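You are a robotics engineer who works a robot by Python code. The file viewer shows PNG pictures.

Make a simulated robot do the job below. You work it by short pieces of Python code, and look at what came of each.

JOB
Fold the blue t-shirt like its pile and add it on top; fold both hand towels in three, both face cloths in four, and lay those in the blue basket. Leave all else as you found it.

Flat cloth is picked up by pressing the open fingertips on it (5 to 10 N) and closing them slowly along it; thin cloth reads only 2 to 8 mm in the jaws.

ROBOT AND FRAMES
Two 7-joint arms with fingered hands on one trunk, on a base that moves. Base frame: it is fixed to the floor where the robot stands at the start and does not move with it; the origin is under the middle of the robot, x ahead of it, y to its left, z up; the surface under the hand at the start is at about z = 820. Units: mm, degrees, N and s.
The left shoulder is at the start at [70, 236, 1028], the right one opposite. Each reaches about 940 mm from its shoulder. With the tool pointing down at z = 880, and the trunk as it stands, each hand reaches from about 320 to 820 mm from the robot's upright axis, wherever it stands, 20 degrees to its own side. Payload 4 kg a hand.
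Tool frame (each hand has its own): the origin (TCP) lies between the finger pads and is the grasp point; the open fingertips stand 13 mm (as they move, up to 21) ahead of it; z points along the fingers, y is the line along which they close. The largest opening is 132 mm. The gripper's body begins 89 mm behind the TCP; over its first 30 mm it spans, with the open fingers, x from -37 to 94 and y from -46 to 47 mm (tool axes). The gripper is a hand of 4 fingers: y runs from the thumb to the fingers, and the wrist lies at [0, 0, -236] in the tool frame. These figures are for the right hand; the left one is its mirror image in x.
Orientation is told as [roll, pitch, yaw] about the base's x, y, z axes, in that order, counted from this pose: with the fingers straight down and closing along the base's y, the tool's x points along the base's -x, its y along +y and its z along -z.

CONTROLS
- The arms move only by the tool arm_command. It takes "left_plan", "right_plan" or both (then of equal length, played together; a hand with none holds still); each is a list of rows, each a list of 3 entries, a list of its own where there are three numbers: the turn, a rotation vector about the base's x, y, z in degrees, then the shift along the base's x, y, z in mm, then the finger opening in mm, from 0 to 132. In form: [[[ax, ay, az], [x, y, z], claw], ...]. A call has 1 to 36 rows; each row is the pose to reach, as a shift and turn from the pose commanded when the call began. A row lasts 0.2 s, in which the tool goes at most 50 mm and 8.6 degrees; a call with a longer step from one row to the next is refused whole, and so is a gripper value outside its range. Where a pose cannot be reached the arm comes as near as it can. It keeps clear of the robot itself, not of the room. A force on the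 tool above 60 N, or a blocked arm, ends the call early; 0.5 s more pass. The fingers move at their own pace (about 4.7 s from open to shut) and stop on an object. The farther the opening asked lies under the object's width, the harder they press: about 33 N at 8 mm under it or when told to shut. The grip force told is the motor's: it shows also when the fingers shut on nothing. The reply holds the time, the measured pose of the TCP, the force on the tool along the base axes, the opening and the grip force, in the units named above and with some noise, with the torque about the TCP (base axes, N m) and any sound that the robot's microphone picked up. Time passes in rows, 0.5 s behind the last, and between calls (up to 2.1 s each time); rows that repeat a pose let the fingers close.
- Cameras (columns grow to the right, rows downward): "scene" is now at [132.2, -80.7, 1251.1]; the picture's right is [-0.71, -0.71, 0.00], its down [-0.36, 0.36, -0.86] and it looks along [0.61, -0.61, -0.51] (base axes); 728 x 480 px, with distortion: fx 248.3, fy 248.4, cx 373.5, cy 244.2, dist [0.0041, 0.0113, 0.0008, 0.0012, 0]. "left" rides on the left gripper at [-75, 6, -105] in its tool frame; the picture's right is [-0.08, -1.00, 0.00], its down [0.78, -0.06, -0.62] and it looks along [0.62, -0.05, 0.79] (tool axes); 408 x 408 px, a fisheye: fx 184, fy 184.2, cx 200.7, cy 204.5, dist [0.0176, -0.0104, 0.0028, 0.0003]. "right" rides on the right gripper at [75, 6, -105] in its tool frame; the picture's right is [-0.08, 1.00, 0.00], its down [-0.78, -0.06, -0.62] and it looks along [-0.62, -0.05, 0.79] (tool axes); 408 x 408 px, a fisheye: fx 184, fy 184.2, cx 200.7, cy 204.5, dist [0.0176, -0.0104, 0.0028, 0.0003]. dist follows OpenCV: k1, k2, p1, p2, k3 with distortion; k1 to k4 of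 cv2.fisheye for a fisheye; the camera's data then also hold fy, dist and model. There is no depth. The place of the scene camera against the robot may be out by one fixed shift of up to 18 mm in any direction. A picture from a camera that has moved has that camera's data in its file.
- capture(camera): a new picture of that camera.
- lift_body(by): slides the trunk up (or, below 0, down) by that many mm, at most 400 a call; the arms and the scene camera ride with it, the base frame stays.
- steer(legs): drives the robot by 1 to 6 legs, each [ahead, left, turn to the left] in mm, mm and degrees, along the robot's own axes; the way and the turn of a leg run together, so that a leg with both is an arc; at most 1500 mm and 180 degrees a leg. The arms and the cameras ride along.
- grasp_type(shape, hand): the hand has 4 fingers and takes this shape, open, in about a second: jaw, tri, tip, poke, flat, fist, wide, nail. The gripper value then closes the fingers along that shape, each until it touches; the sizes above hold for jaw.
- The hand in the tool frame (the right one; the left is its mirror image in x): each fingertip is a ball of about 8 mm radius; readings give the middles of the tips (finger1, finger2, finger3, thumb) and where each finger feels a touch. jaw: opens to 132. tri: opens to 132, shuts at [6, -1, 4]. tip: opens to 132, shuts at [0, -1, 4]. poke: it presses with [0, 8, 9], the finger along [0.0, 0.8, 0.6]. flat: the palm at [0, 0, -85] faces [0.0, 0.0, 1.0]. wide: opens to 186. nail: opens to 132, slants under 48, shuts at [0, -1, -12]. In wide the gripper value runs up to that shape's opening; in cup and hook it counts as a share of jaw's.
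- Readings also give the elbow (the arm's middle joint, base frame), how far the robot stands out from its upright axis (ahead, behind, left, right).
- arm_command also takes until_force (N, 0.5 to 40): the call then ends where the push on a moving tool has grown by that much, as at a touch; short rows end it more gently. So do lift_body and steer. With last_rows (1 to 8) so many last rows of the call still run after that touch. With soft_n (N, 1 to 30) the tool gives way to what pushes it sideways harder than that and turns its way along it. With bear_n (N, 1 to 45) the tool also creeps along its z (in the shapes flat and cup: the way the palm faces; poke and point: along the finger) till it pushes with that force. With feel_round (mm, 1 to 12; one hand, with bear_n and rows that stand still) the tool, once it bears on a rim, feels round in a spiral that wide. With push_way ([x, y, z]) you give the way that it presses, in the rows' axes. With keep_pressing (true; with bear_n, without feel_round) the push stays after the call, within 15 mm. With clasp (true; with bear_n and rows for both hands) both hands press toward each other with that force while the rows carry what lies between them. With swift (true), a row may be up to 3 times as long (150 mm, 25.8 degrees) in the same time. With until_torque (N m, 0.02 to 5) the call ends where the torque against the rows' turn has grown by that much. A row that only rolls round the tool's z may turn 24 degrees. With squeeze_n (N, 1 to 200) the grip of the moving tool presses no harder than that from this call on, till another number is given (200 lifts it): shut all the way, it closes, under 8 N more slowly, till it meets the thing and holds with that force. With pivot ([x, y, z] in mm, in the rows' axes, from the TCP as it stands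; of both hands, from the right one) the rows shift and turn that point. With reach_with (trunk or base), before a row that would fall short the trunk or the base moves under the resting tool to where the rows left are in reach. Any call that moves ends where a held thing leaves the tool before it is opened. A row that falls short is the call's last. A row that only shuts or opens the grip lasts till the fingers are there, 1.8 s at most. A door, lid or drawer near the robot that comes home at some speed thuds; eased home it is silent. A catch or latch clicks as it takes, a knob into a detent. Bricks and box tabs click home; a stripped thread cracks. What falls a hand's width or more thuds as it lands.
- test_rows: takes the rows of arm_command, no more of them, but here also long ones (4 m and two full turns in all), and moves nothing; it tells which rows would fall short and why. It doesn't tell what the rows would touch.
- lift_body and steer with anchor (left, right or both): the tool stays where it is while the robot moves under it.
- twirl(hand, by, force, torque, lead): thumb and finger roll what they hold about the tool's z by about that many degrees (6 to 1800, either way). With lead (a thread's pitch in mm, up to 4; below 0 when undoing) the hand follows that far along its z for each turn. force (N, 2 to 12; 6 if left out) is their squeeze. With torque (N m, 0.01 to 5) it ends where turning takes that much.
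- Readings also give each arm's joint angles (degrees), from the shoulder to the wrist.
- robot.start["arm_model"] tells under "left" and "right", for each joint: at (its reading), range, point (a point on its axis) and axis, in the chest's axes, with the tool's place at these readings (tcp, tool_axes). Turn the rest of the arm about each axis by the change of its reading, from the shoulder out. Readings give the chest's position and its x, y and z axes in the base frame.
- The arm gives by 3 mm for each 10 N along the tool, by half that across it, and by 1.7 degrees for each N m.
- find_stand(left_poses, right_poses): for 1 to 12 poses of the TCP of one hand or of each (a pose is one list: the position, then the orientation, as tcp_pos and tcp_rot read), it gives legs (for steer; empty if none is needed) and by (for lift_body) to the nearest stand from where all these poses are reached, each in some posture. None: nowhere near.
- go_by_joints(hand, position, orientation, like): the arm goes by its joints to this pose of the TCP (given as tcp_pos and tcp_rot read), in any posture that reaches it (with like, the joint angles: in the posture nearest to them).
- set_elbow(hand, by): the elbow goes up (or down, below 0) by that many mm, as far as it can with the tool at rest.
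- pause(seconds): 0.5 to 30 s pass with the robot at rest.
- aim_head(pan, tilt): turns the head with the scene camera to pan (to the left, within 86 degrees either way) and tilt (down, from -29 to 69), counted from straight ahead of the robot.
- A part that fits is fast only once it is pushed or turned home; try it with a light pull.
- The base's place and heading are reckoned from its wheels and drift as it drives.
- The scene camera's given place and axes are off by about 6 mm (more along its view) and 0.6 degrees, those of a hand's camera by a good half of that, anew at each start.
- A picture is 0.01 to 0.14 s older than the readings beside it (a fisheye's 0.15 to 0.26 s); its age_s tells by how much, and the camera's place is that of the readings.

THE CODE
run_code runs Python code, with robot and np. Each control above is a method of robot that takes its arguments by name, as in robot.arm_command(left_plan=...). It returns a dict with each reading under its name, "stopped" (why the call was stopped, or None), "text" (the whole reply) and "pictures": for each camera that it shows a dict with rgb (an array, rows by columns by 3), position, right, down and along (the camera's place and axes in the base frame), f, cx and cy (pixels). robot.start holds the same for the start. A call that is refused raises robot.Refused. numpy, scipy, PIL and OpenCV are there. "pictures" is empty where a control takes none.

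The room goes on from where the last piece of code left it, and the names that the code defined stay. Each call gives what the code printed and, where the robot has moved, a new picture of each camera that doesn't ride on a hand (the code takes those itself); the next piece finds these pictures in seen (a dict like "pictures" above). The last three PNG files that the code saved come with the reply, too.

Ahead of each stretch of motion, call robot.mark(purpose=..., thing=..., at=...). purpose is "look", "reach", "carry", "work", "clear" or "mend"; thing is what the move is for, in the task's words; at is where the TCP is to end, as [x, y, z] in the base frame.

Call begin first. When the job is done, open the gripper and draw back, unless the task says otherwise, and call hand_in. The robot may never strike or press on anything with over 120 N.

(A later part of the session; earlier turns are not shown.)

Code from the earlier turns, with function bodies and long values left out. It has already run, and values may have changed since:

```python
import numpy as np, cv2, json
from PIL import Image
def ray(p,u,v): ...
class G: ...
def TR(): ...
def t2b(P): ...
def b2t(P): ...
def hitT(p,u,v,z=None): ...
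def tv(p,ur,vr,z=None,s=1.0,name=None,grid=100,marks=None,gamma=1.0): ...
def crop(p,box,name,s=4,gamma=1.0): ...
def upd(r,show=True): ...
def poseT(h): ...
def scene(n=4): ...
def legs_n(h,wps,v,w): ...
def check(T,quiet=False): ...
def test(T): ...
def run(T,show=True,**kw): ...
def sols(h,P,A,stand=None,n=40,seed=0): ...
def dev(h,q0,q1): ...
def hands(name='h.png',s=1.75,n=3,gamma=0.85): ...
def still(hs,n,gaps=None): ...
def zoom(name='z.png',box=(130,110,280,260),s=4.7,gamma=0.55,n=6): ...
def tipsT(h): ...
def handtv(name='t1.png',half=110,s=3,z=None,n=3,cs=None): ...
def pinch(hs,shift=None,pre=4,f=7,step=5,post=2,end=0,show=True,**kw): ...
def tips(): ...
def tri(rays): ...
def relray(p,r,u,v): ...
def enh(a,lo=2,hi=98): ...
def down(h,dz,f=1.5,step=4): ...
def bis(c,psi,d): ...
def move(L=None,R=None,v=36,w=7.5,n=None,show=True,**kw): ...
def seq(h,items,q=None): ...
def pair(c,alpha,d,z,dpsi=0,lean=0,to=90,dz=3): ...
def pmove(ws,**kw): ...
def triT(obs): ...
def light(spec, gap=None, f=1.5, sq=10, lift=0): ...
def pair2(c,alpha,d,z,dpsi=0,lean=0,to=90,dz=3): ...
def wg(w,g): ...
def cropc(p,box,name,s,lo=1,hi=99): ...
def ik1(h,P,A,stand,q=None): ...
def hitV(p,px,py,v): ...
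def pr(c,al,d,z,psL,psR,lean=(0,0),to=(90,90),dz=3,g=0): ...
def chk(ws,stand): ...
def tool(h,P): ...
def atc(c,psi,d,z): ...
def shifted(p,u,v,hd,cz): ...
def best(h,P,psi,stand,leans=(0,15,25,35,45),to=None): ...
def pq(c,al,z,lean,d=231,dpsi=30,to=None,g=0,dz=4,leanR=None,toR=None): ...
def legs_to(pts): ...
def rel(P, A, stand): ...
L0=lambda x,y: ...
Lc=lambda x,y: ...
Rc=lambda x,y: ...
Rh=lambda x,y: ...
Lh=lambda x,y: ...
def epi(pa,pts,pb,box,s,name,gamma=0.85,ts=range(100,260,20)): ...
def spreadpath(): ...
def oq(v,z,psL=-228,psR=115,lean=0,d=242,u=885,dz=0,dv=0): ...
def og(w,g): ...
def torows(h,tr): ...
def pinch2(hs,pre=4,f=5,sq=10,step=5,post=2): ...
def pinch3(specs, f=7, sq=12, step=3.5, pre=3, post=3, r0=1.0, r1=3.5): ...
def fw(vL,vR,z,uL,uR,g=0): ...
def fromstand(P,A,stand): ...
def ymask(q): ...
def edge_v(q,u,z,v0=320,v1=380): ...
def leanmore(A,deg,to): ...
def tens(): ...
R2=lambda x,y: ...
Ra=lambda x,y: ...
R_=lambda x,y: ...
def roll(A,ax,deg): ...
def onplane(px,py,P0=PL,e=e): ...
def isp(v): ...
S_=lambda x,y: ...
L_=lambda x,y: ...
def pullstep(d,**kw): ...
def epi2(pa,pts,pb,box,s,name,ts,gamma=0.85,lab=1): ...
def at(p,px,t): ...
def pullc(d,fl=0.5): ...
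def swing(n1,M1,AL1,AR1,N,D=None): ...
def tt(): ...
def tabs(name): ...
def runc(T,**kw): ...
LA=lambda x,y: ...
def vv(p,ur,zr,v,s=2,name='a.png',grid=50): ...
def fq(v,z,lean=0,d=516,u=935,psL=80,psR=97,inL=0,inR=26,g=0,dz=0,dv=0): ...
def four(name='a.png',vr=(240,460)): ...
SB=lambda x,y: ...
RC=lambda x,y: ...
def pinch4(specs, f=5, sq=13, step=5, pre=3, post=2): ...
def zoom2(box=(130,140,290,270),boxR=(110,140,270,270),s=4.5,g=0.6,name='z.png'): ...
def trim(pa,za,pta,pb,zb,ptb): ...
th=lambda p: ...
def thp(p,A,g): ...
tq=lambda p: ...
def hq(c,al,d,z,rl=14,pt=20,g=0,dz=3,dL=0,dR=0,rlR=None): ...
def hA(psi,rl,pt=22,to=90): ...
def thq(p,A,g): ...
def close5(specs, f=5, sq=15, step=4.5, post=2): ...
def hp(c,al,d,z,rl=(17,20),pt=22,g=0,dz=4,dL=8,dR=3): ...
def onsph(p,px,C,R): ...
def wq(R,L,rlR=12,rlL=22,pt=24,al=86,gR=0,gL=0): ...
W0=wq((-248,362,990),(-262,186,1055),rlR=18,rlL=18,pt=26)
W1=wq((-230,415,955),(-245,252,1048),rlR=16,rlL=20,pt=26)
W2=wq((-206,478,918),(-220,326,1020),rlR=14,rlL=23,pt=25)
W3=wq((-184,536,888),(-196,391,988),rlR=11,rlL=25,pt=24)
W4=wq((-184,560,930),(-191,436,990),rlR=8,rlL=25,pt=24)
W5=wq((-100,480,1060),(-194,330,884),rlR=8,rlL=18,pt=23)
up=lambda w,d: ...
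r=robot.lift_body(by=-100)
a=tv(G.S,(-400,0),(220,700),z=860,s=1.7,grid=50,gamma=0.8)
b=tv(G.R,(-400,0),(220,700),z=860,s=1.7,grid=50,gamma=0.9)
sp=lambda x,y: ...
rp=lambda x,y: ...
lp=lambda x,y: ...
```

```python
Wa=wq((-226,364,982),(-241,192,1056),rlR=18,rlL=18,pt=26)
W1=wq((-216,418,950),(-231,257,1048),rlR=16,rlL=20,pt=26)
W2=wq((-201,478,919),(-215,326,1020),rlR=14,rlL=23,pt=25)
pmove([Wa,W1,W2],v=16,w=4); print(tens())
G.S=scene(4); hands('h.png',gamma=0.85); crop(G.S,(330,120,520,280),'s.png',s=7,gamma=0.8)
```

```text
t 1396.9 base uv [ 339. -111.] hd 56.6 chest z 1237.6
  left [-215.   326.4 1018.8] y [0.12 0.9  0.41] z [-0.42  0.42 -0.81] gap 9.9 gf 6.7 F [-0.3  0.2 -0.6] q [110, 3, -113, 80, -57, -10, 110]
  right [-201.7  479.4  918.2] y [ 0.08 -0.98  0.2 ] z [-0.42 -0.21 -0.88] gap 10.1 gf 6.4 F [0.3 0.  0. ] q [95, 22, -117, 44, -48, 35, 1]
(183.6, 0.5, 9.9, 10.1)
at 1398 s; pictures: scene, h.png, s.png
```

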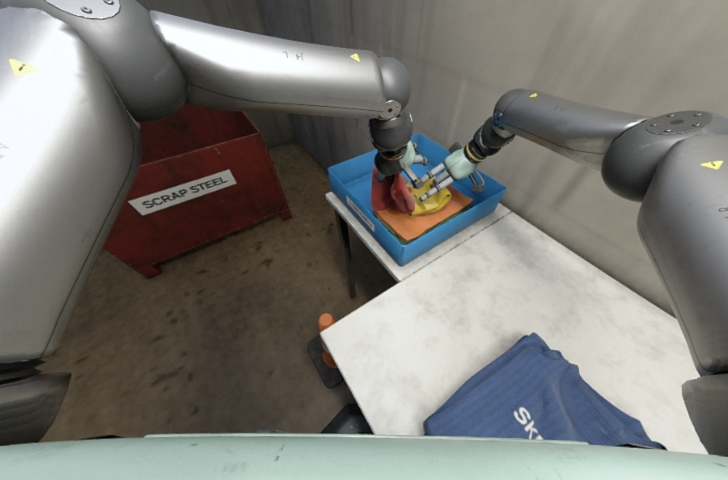

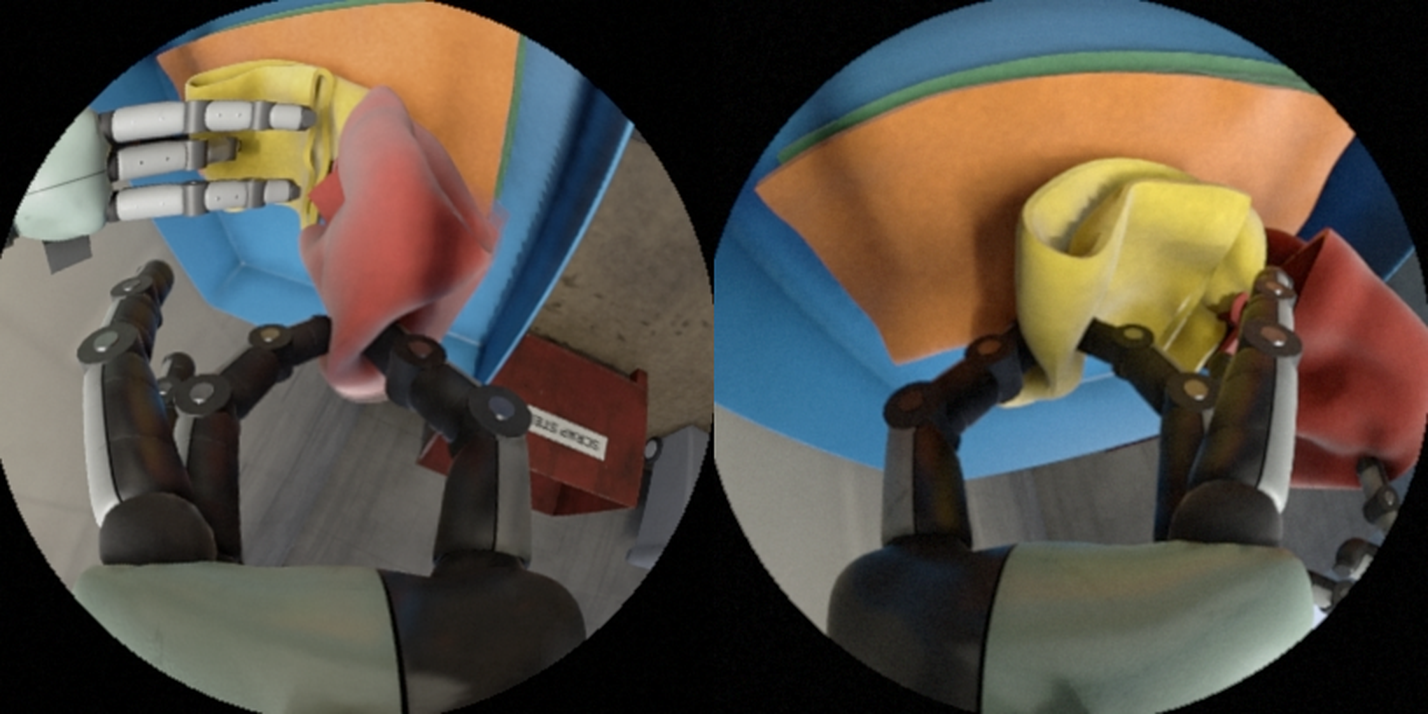

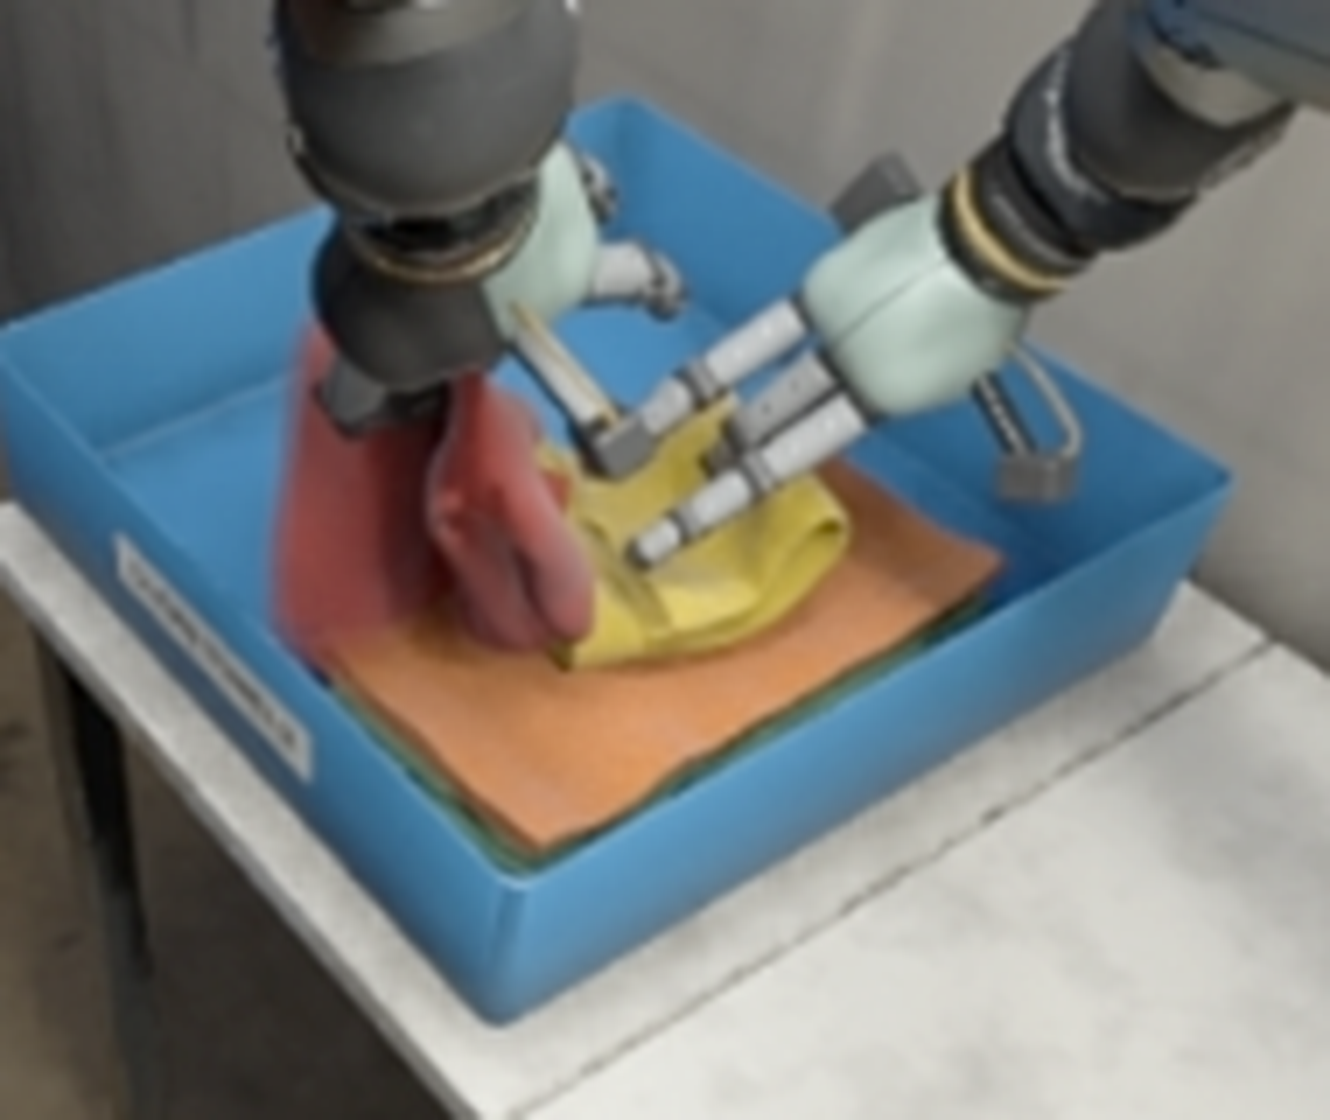

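```python
W25=wq((-190,512,902),(-203,364,1003),rlR=12,rlL=24,pt=24)
W3=wq((-183,538,889),(-194,396,990),rlR=11,rlL=25,pt=23)
pmove([W25,W3],v=12,w=4); print(tens()); print(tipsT('right').round())
G.S=scene(4); hands('h.png',gamma=0.85); crop(G.S,(340,120,530,280),'s.png',s=7,gamma=0.8)
```

```text
t 1400.9 base uv [ 339. -111.] hd 56.6 chest z 1237.6
  left [-193.5  396.7  990. ] y [0.11 0.89 0.43] z [-0.37  0.44 -0.81] gap 9.9 gf 6.7 F [-0.3  0.1 -0.5] q [104, -8, -113, 62, -54, -6, 106]
  right [-181.6  537.9  888.8] y [ 0.05 -0.99  0.16] z [-0.38 -0.16 -0.91] gap 10.1 gf 6.5 F [ 0.4 -0.1  0. ] q [91, 16, -127, 27, -45, 46, -1]
(174.1, 0.4, 9.9, 10.1)
[[-155.  450.  895.]
 [-183.  526.  886.]
 [-200.  461.  906.]
 [-183.  552.  884.]]
at 1401 s; pictures: scene, h.png, s.png
```

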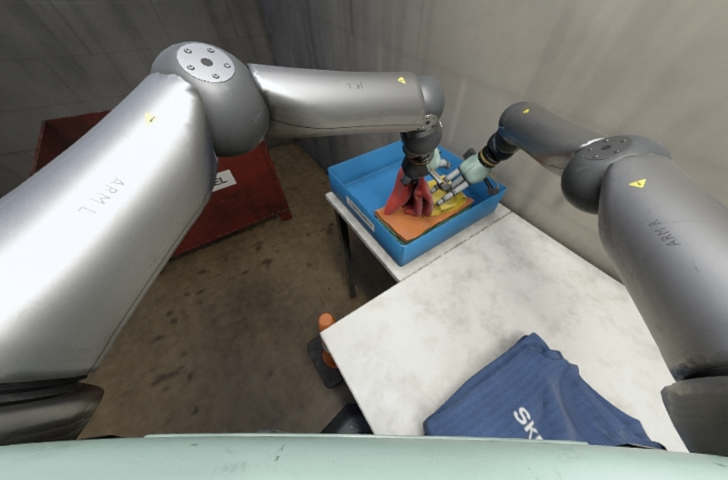

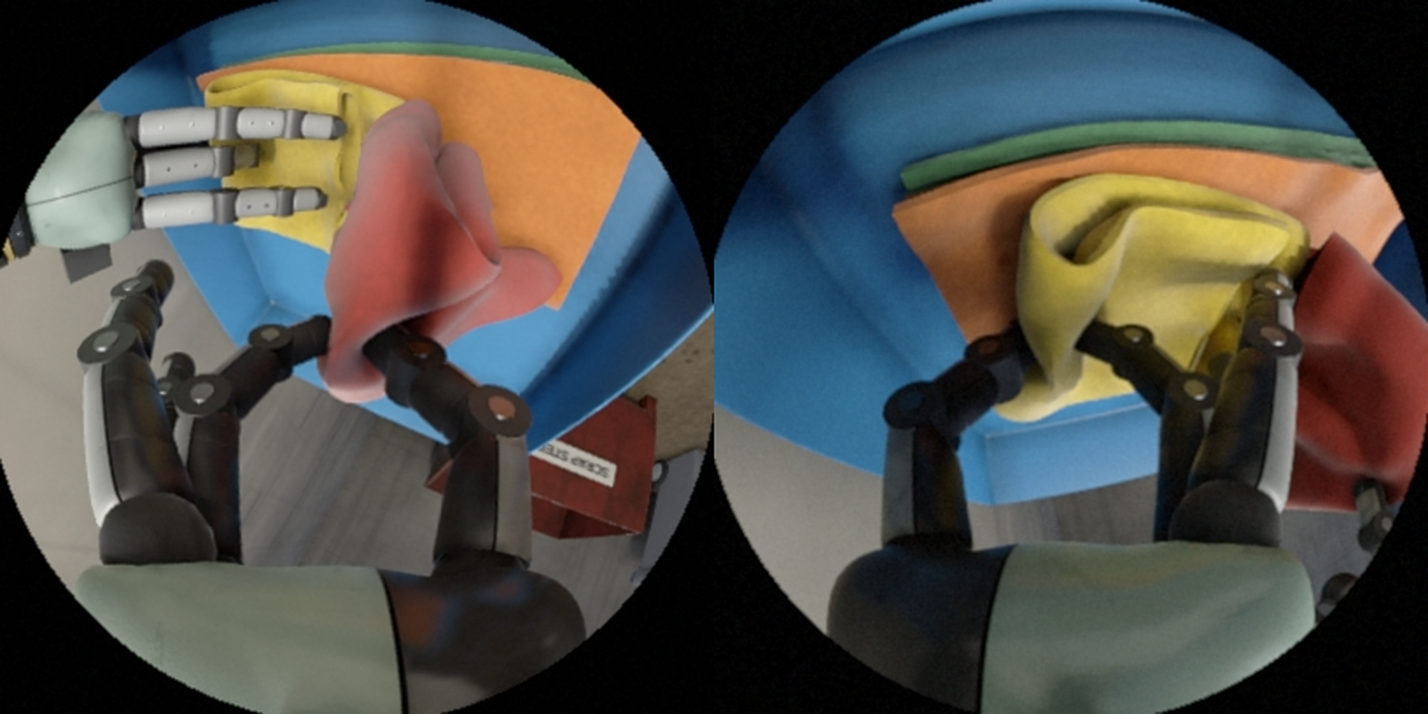

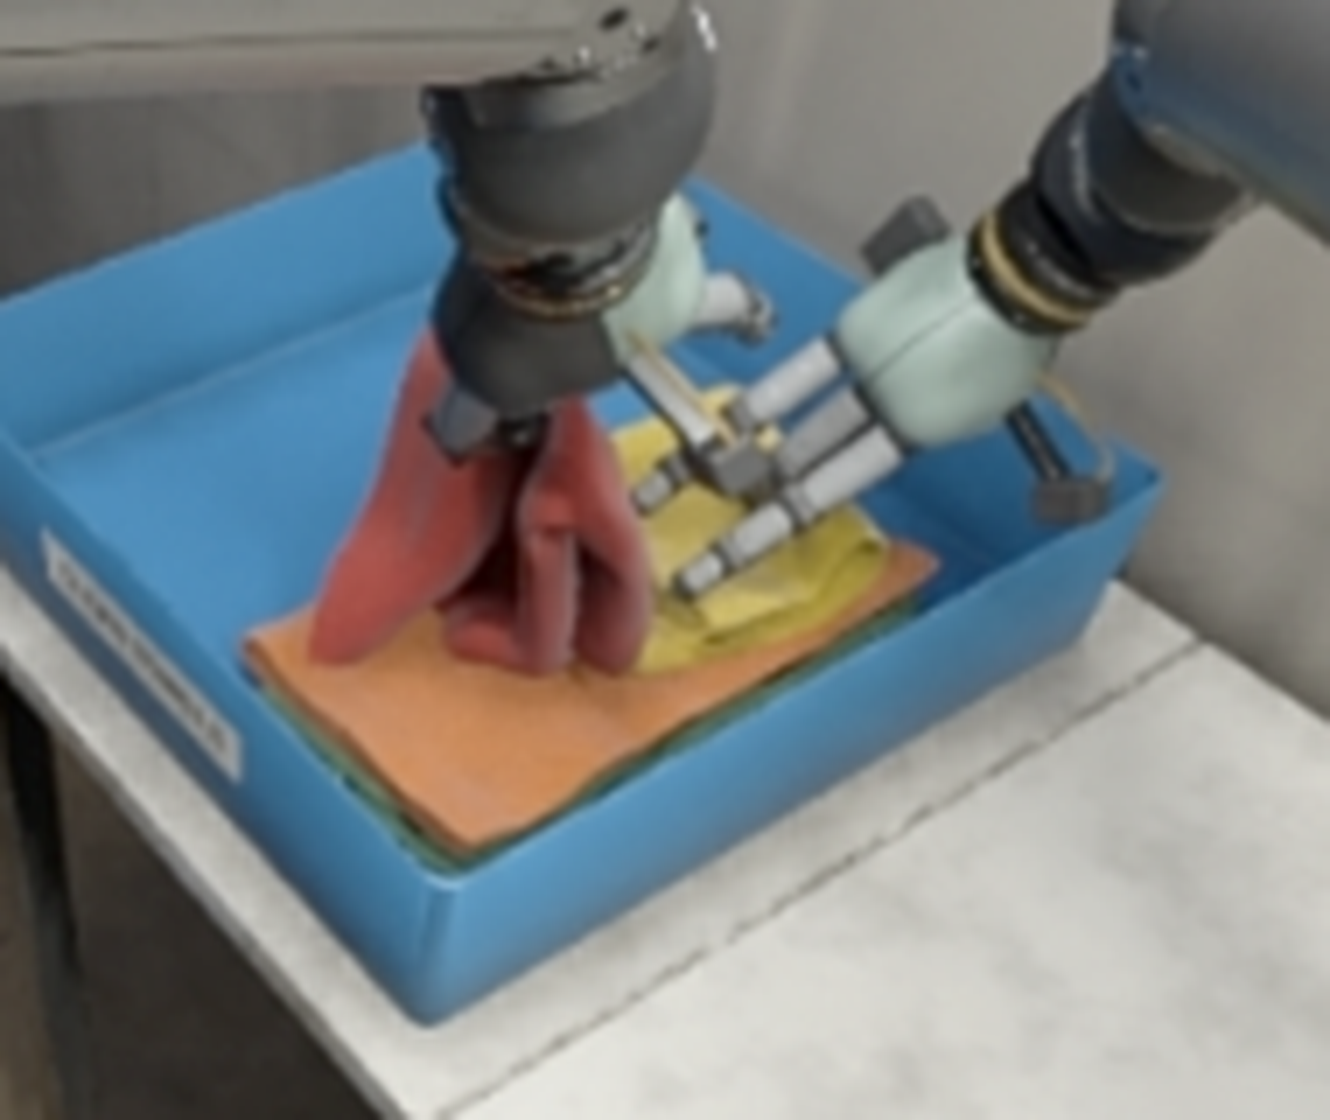

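```python
robot.mark(purpose="clear",thing="yellow face cloth",at=t2b((20,545,1020)).tolist())
_,AR=poseT('right')
A2=hA(272,9,23,176); A3=hA(280,8,15,170)
move(R=[((-181,541,888),AR,20),((-180,545,893),A2,34),((-174,547,912),A2,40),((-150,550,950),A2,40),((-75,555,990),A3,40),((10,545,1020),A3,40)],v=20)
G.S=scene(4); hands('h.png',gamma=0.85); crop(G.S,(340,120,530,280),'s.png',s=7,gamma=0.8)
```

```text
t 1405.6 base uv [ 339. -111.] hd 56.6 chest z 1237.8
  left [-193.6  396.3  989.7] y [0.11 0.89 0.43] z [-0.37  0.44 -0.81] gap 9.9 gf 6.7 F [-0.1 -0.  -0.3] q [104, -8, -113, 62, -54, -6, 106]
  right [   9.7  544.5 1020.6] y [ 0.2  -0.98  0.05] z [-0.23 -0.1  -0.97] gap 41.1 gf 0.1 F [0.5 0.1 0. ] q [118, 48, -122, 77, -70, 27, -14]
at 1406 s; pictures: scene, h.png, s.png
```

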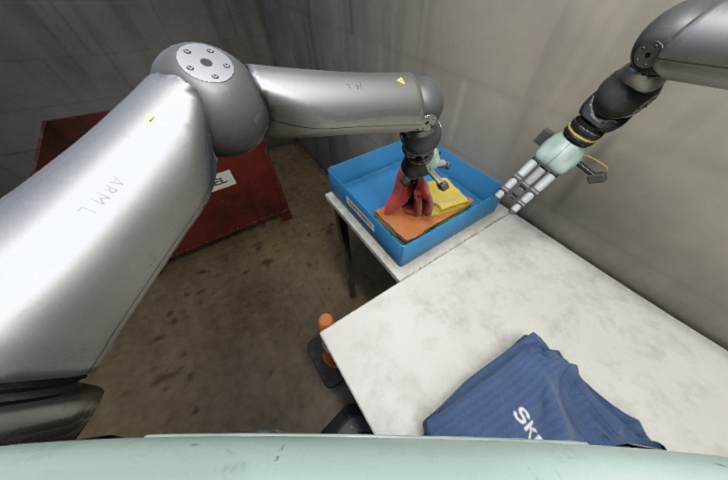

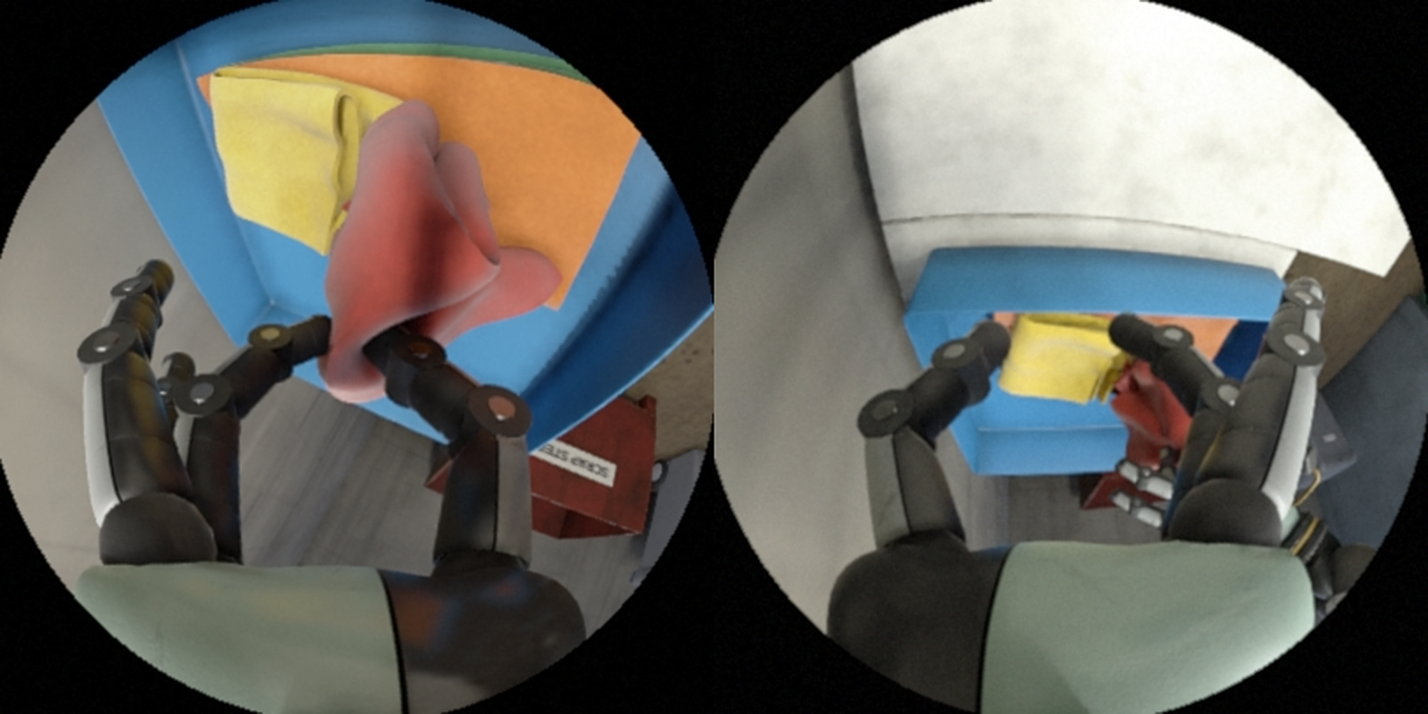

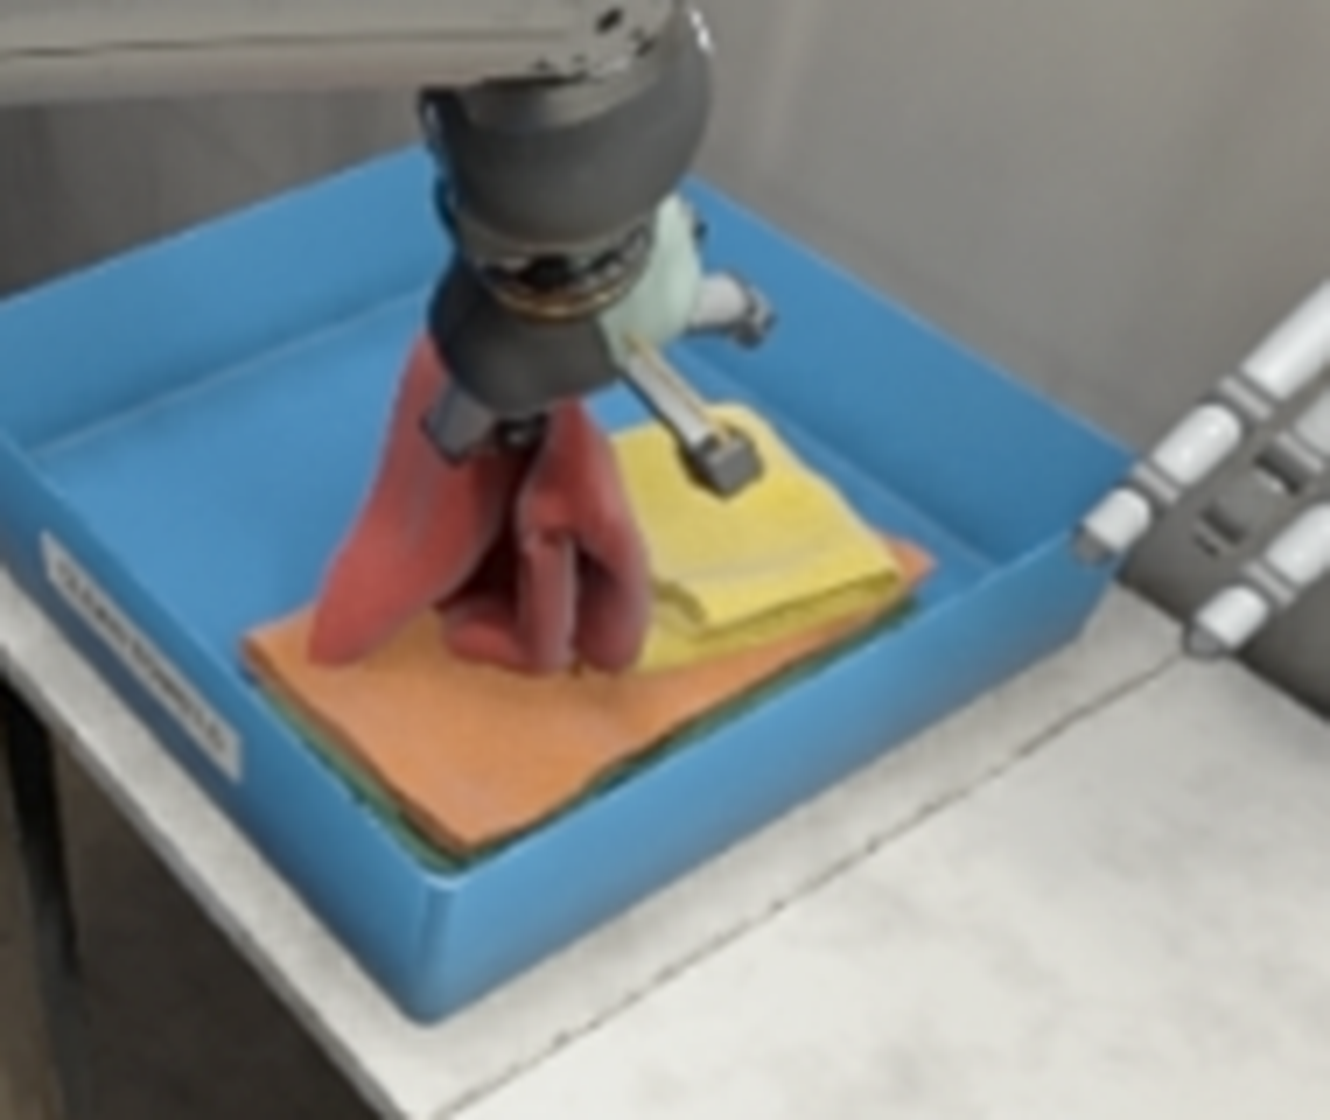

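```python
PL,AL0=poseT('left')
Az=lambda d,l=0,to=165: leanmore(roll(AL0,[0,0,1],d),l,to)
for P,A in [((-190,425,1018),Az(-35,8)),((-188,440,1015),Az(-40,12)),((-188,450,1010),Az(-45,15))]:
    e,m,q=ik1('left',P,A,(339,-111,56.6,1238)); print(P,round(e),round(m),q.round(),A[:,2].round(2))
robot.mark(purpose="carry",thing="red face cloth onto the towels",at=t2b((-192,335,884)).tolist())
move(L=[((-192,408,1008),Az(-12,3),0),((-190,428,1019),Az(-35,9),0)],v=10,w=5)
G.S=scene(4); hands('h.png',gamma=0.85); crop(G.S,(340,110,530,270),'s.png',s=7,gamma=0.8)
```

```text
(-190, 425, 1018) 0 21 [ 101.   -2. -107.   58.  -44.    3.   63.] [-0.16  0.61 -0.78]
(-188, 440, 1015) 0 18 [ 100.   -5. -108.   55.  -43.    3.   55.] [-0.16  0.62 -0.76]
(-188, 450, 1010) 0 17 [  99.   -6. -108.   51.  -41.    5.   49.] [-0.15  0.63 -0.76]
t 1408.3 base uv [ 339. -111.] hd 56.6 chest z 1237.6
  left [-190.7  427.4 1019. ] y [0.66 0.65 0.37] z [-0.17  0.61 -0.77] gap 8.8 gf 7.0 F [ 0.1  0.  -0.4] q [107, -3, -118, 63, -36, 7, 72]
  right [   9.8  544.5 1020.6] y [ 0.2  -0.98  0.05] z [-0.23 -0.1  -0.97] gap 41.1 gf 0.0 F [ 0.5 -0.   0.1] q [118, 48, -122, 77, -70, 27, -14]
at 1409 s; pictures: scene, h.png, s.png
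```

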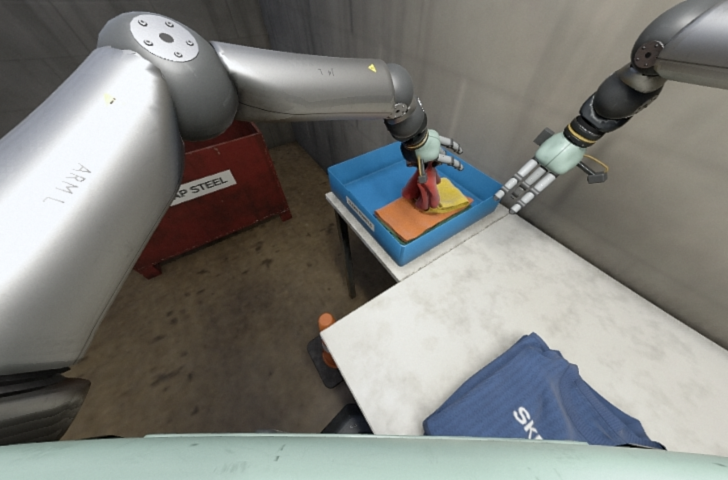

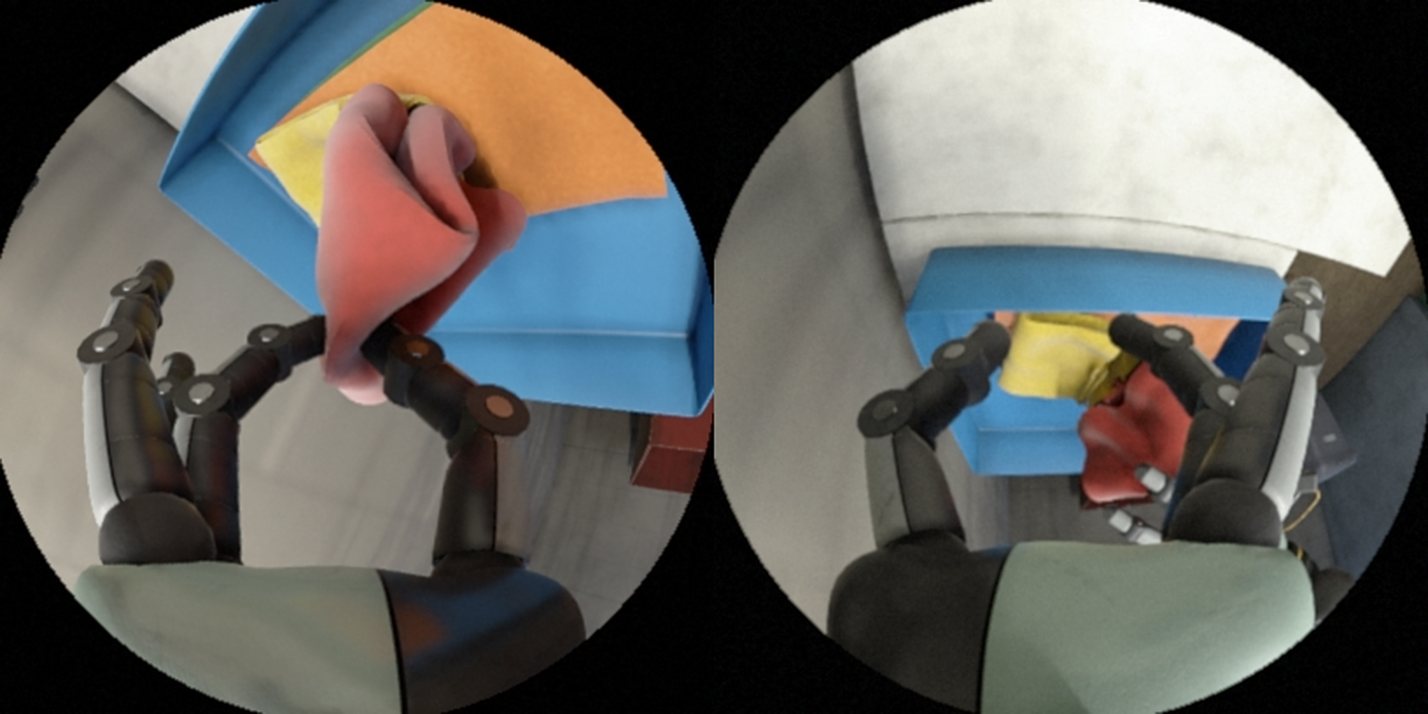

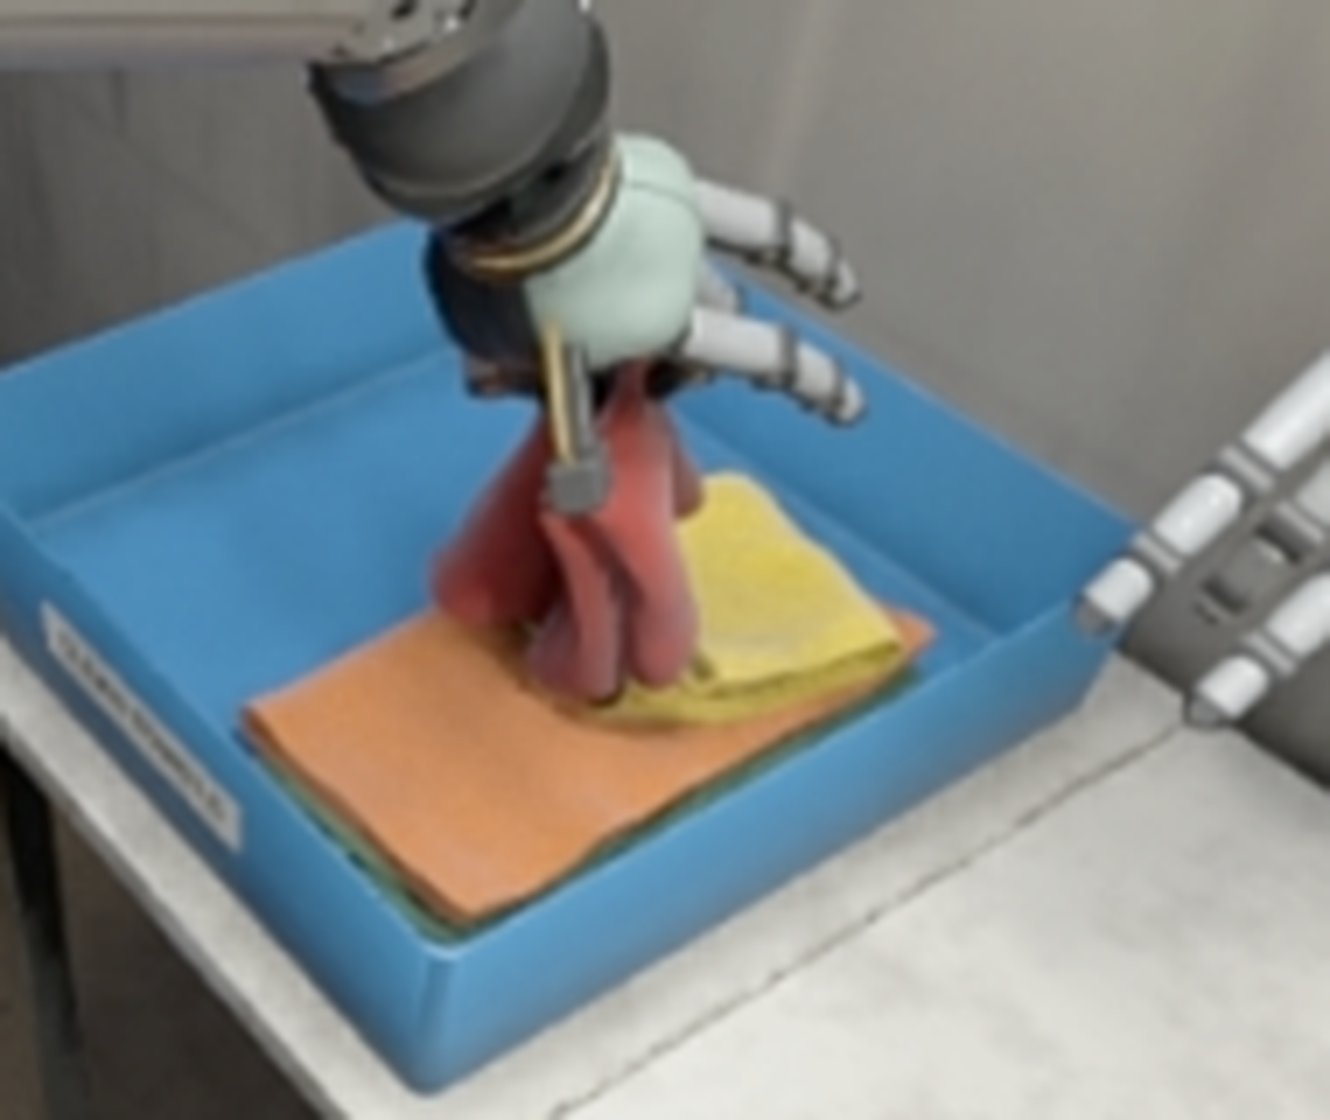

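```python
sp=lambda x,y:(G.S,340+x/7-.5,110+y/7-.5); rp=lambda x,y:(G.R,x/1.75-408-.5,y/1.75-.5); lp=lambda x,y:(G.L,x/1.75-.5,y/1.75-.5)
print('flap',triT([sp(432,590),lp(526,215)]),triT([sp(480,622),lp(500,190)]))
print('lower tube end',triT([sp(595,695),lp(425,105)]),'upper tube end',triT([sp(665,683),lp(378,85)]))
crop(G.L,(130,30,330,250),'z.png',s=5,gamma=0.7); crop(G.R,(150,160,310,310),'y.png',s=7,gamma=0.75)
```

```text
flap (array([-227.,  380.,  911.]), [3.1, 3.1]) (array([-210.,  392.,  902.]), [0.1, 0.1])
lower tube end (array([-150.,  409.,  897.]), [0.0, 0.0]) upper tube end (array([-125.,  416.,  918.]), [3.5, 3.5])
at 1409 s; pictures: z.png, y.png
```

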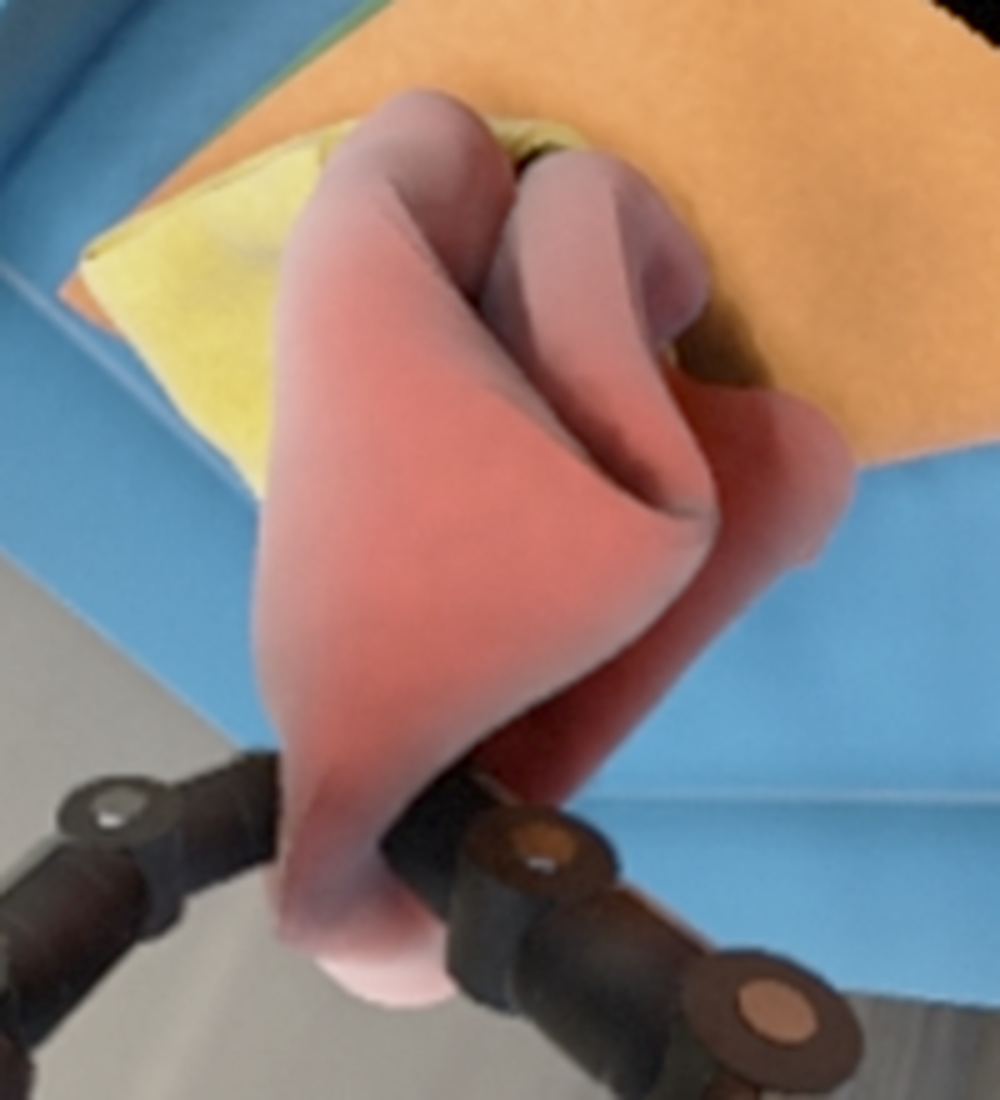

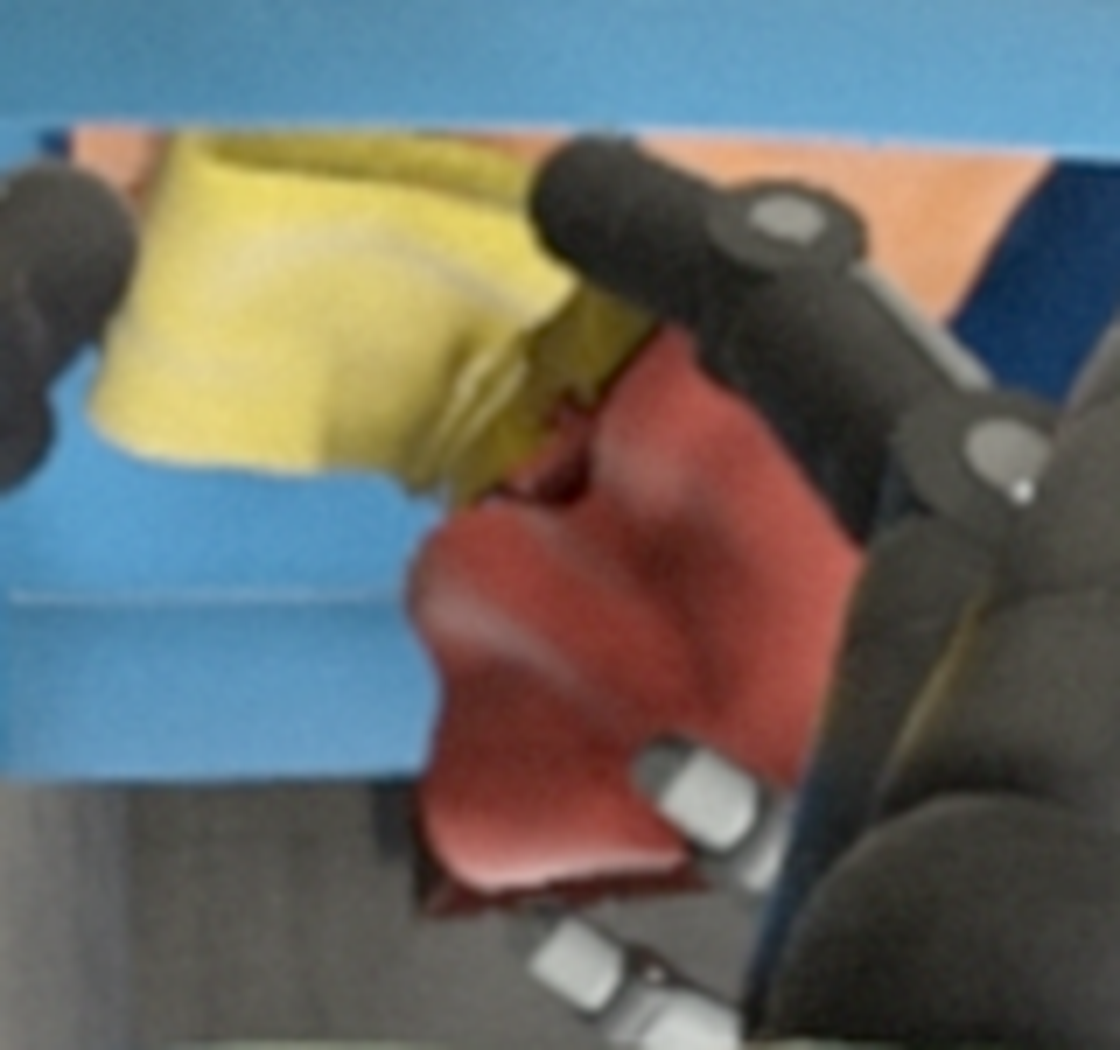

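```python
PL,AL=poseT('left'); o=b2t(G.L['position'])
def toolpt(px,x=-10):
    d=TR().T@ray(G.L,*px); ot=AL.T@(o-PL); dt=AL.T@d; return ot+dt*(x-ot[0])/dt[0]
J=[toolpt((418/1.75,352/1.75)),toolpt((498/1.75,408/1.75)),toolpt((497/1.75,552/1.75),-12)]
print([j.round() for j in J])
print('rim near',hitT(*lp(698,415),917).round(),hitT(G.S,340+425/7,110+950/7,917).round())
def clr(P,A,dy=0):
    pts=[np.array([0,-12-dy,4.])]+[np.array([0,j[1]-dy*k,j[2]]) for j,k in zip(J,(0.9,0.6,0))]; best=1e9
    for a,b in zip(pts[:-1],pts[1:]):
        for t in np.linspace(0,1,12):
            q=np.array(P)+A@(a+(b-a)*t); dv=q[1]-256; dz=q[2]-917
            d=np.hypot(dv,dz) if dz>0 else abs(dv); best=min(best,d-13)
    cam=np.array(P)+A@np.array([-85,6,-105.]); return round(best),cam.round()
for P,psi,rl in [((-190,330,922),80,8),((-190,325,915),75,5),((-190,318,908),70,3),((-190,333,905),75,8),((-190,318,915),85,0)]:
    A=hA(psi,rl,20,psi+85); print(P,psi,rl,clr(P,A),clr(P,A,13),ik1('left',P,A,(339,-111,56.6,1238))[:2])
```

```text
[array([-10., -23., -16.]), array([-10., -45., -42.]), array([-12., -30., -87.])]
rim near [-460.  232.  917.] [-65. 251. 917.]
(-190, 330, 922) 80 8 (29, array([-78., 299., 991.])) (23, array([-78., 299., 991.])) (np.float64(1.5182361353772445e-11), np.float64(13.672348552154501))
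(-190, 325, 915) 75 5 (23, array([-80., 289., 985.])) (17, array([-80., 289., 985.])) (np.float64(2.7274599173916193e-11), np.float64(12.965223135679018))
(-190, 318, 908) 70 3 (15, array([-82., 276., 978.])) (9, array([-82., 276., 978.])) (np.float64(1.5436370452249525e-11), np.float64(13.890292407762727))
(-190, 333, 905) 75 8 (18, array([-81., 292., 974.])) (12, array([-81., 292., 974.])) (np.float64(1.1209770454180887e-11), np.float64(14.888728073062973))
(-190, 318, 915) 85 0 (23, array([-74., 311., 985.])) (15, array([-74., 311., 985.])) (np.float64(7.479405956766363e-08), np.float64(2.6919115428593123))
at 1409 s; pictures: none, as the robot has not moved
```

```python
Aend=hA(76,7,20,161)
Lw=[((-190,452,1010),Az(-38,12),0),((-190,450,992),Az(-38,12),0),((-190,420,976),Az(-32,6),0),((-190,385,955),hA(70,16,23,158),0),((-190,358,934),hA(74,11,21,160),0)]
move(L=Lw,v=13,w=5)
G.S=scene(4); hands('h.png',gamma=0.85); crop(G.S,(340,130,530,290),'s.png',s=7,gamma=0.8)
```

```text
t 1412.0 base uv [ 339. -111.] hd 56.6 chest z 1237.6
  left [-189.2  358.1  934.9] y [0.34 0.92 0.2 ] z [-0.28  0.3  -0.91] gap 9.0 gf 6.8 F [-0.2  0.2 -0.3] q [103, -10, -120, 59, -55, 6, 89]
  right [   9.6  544.5 1020.6] y [ 0.2  -0.98  0.05] z [-0.23 -0.1  -0.97] gap 41.1 gf 0.0 F [ 0.5  0.1 -0.1] q [118, 48, -122, 77, -70, 27, -14]
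at 1412 s; pictures: scene, h.png, s.png
```

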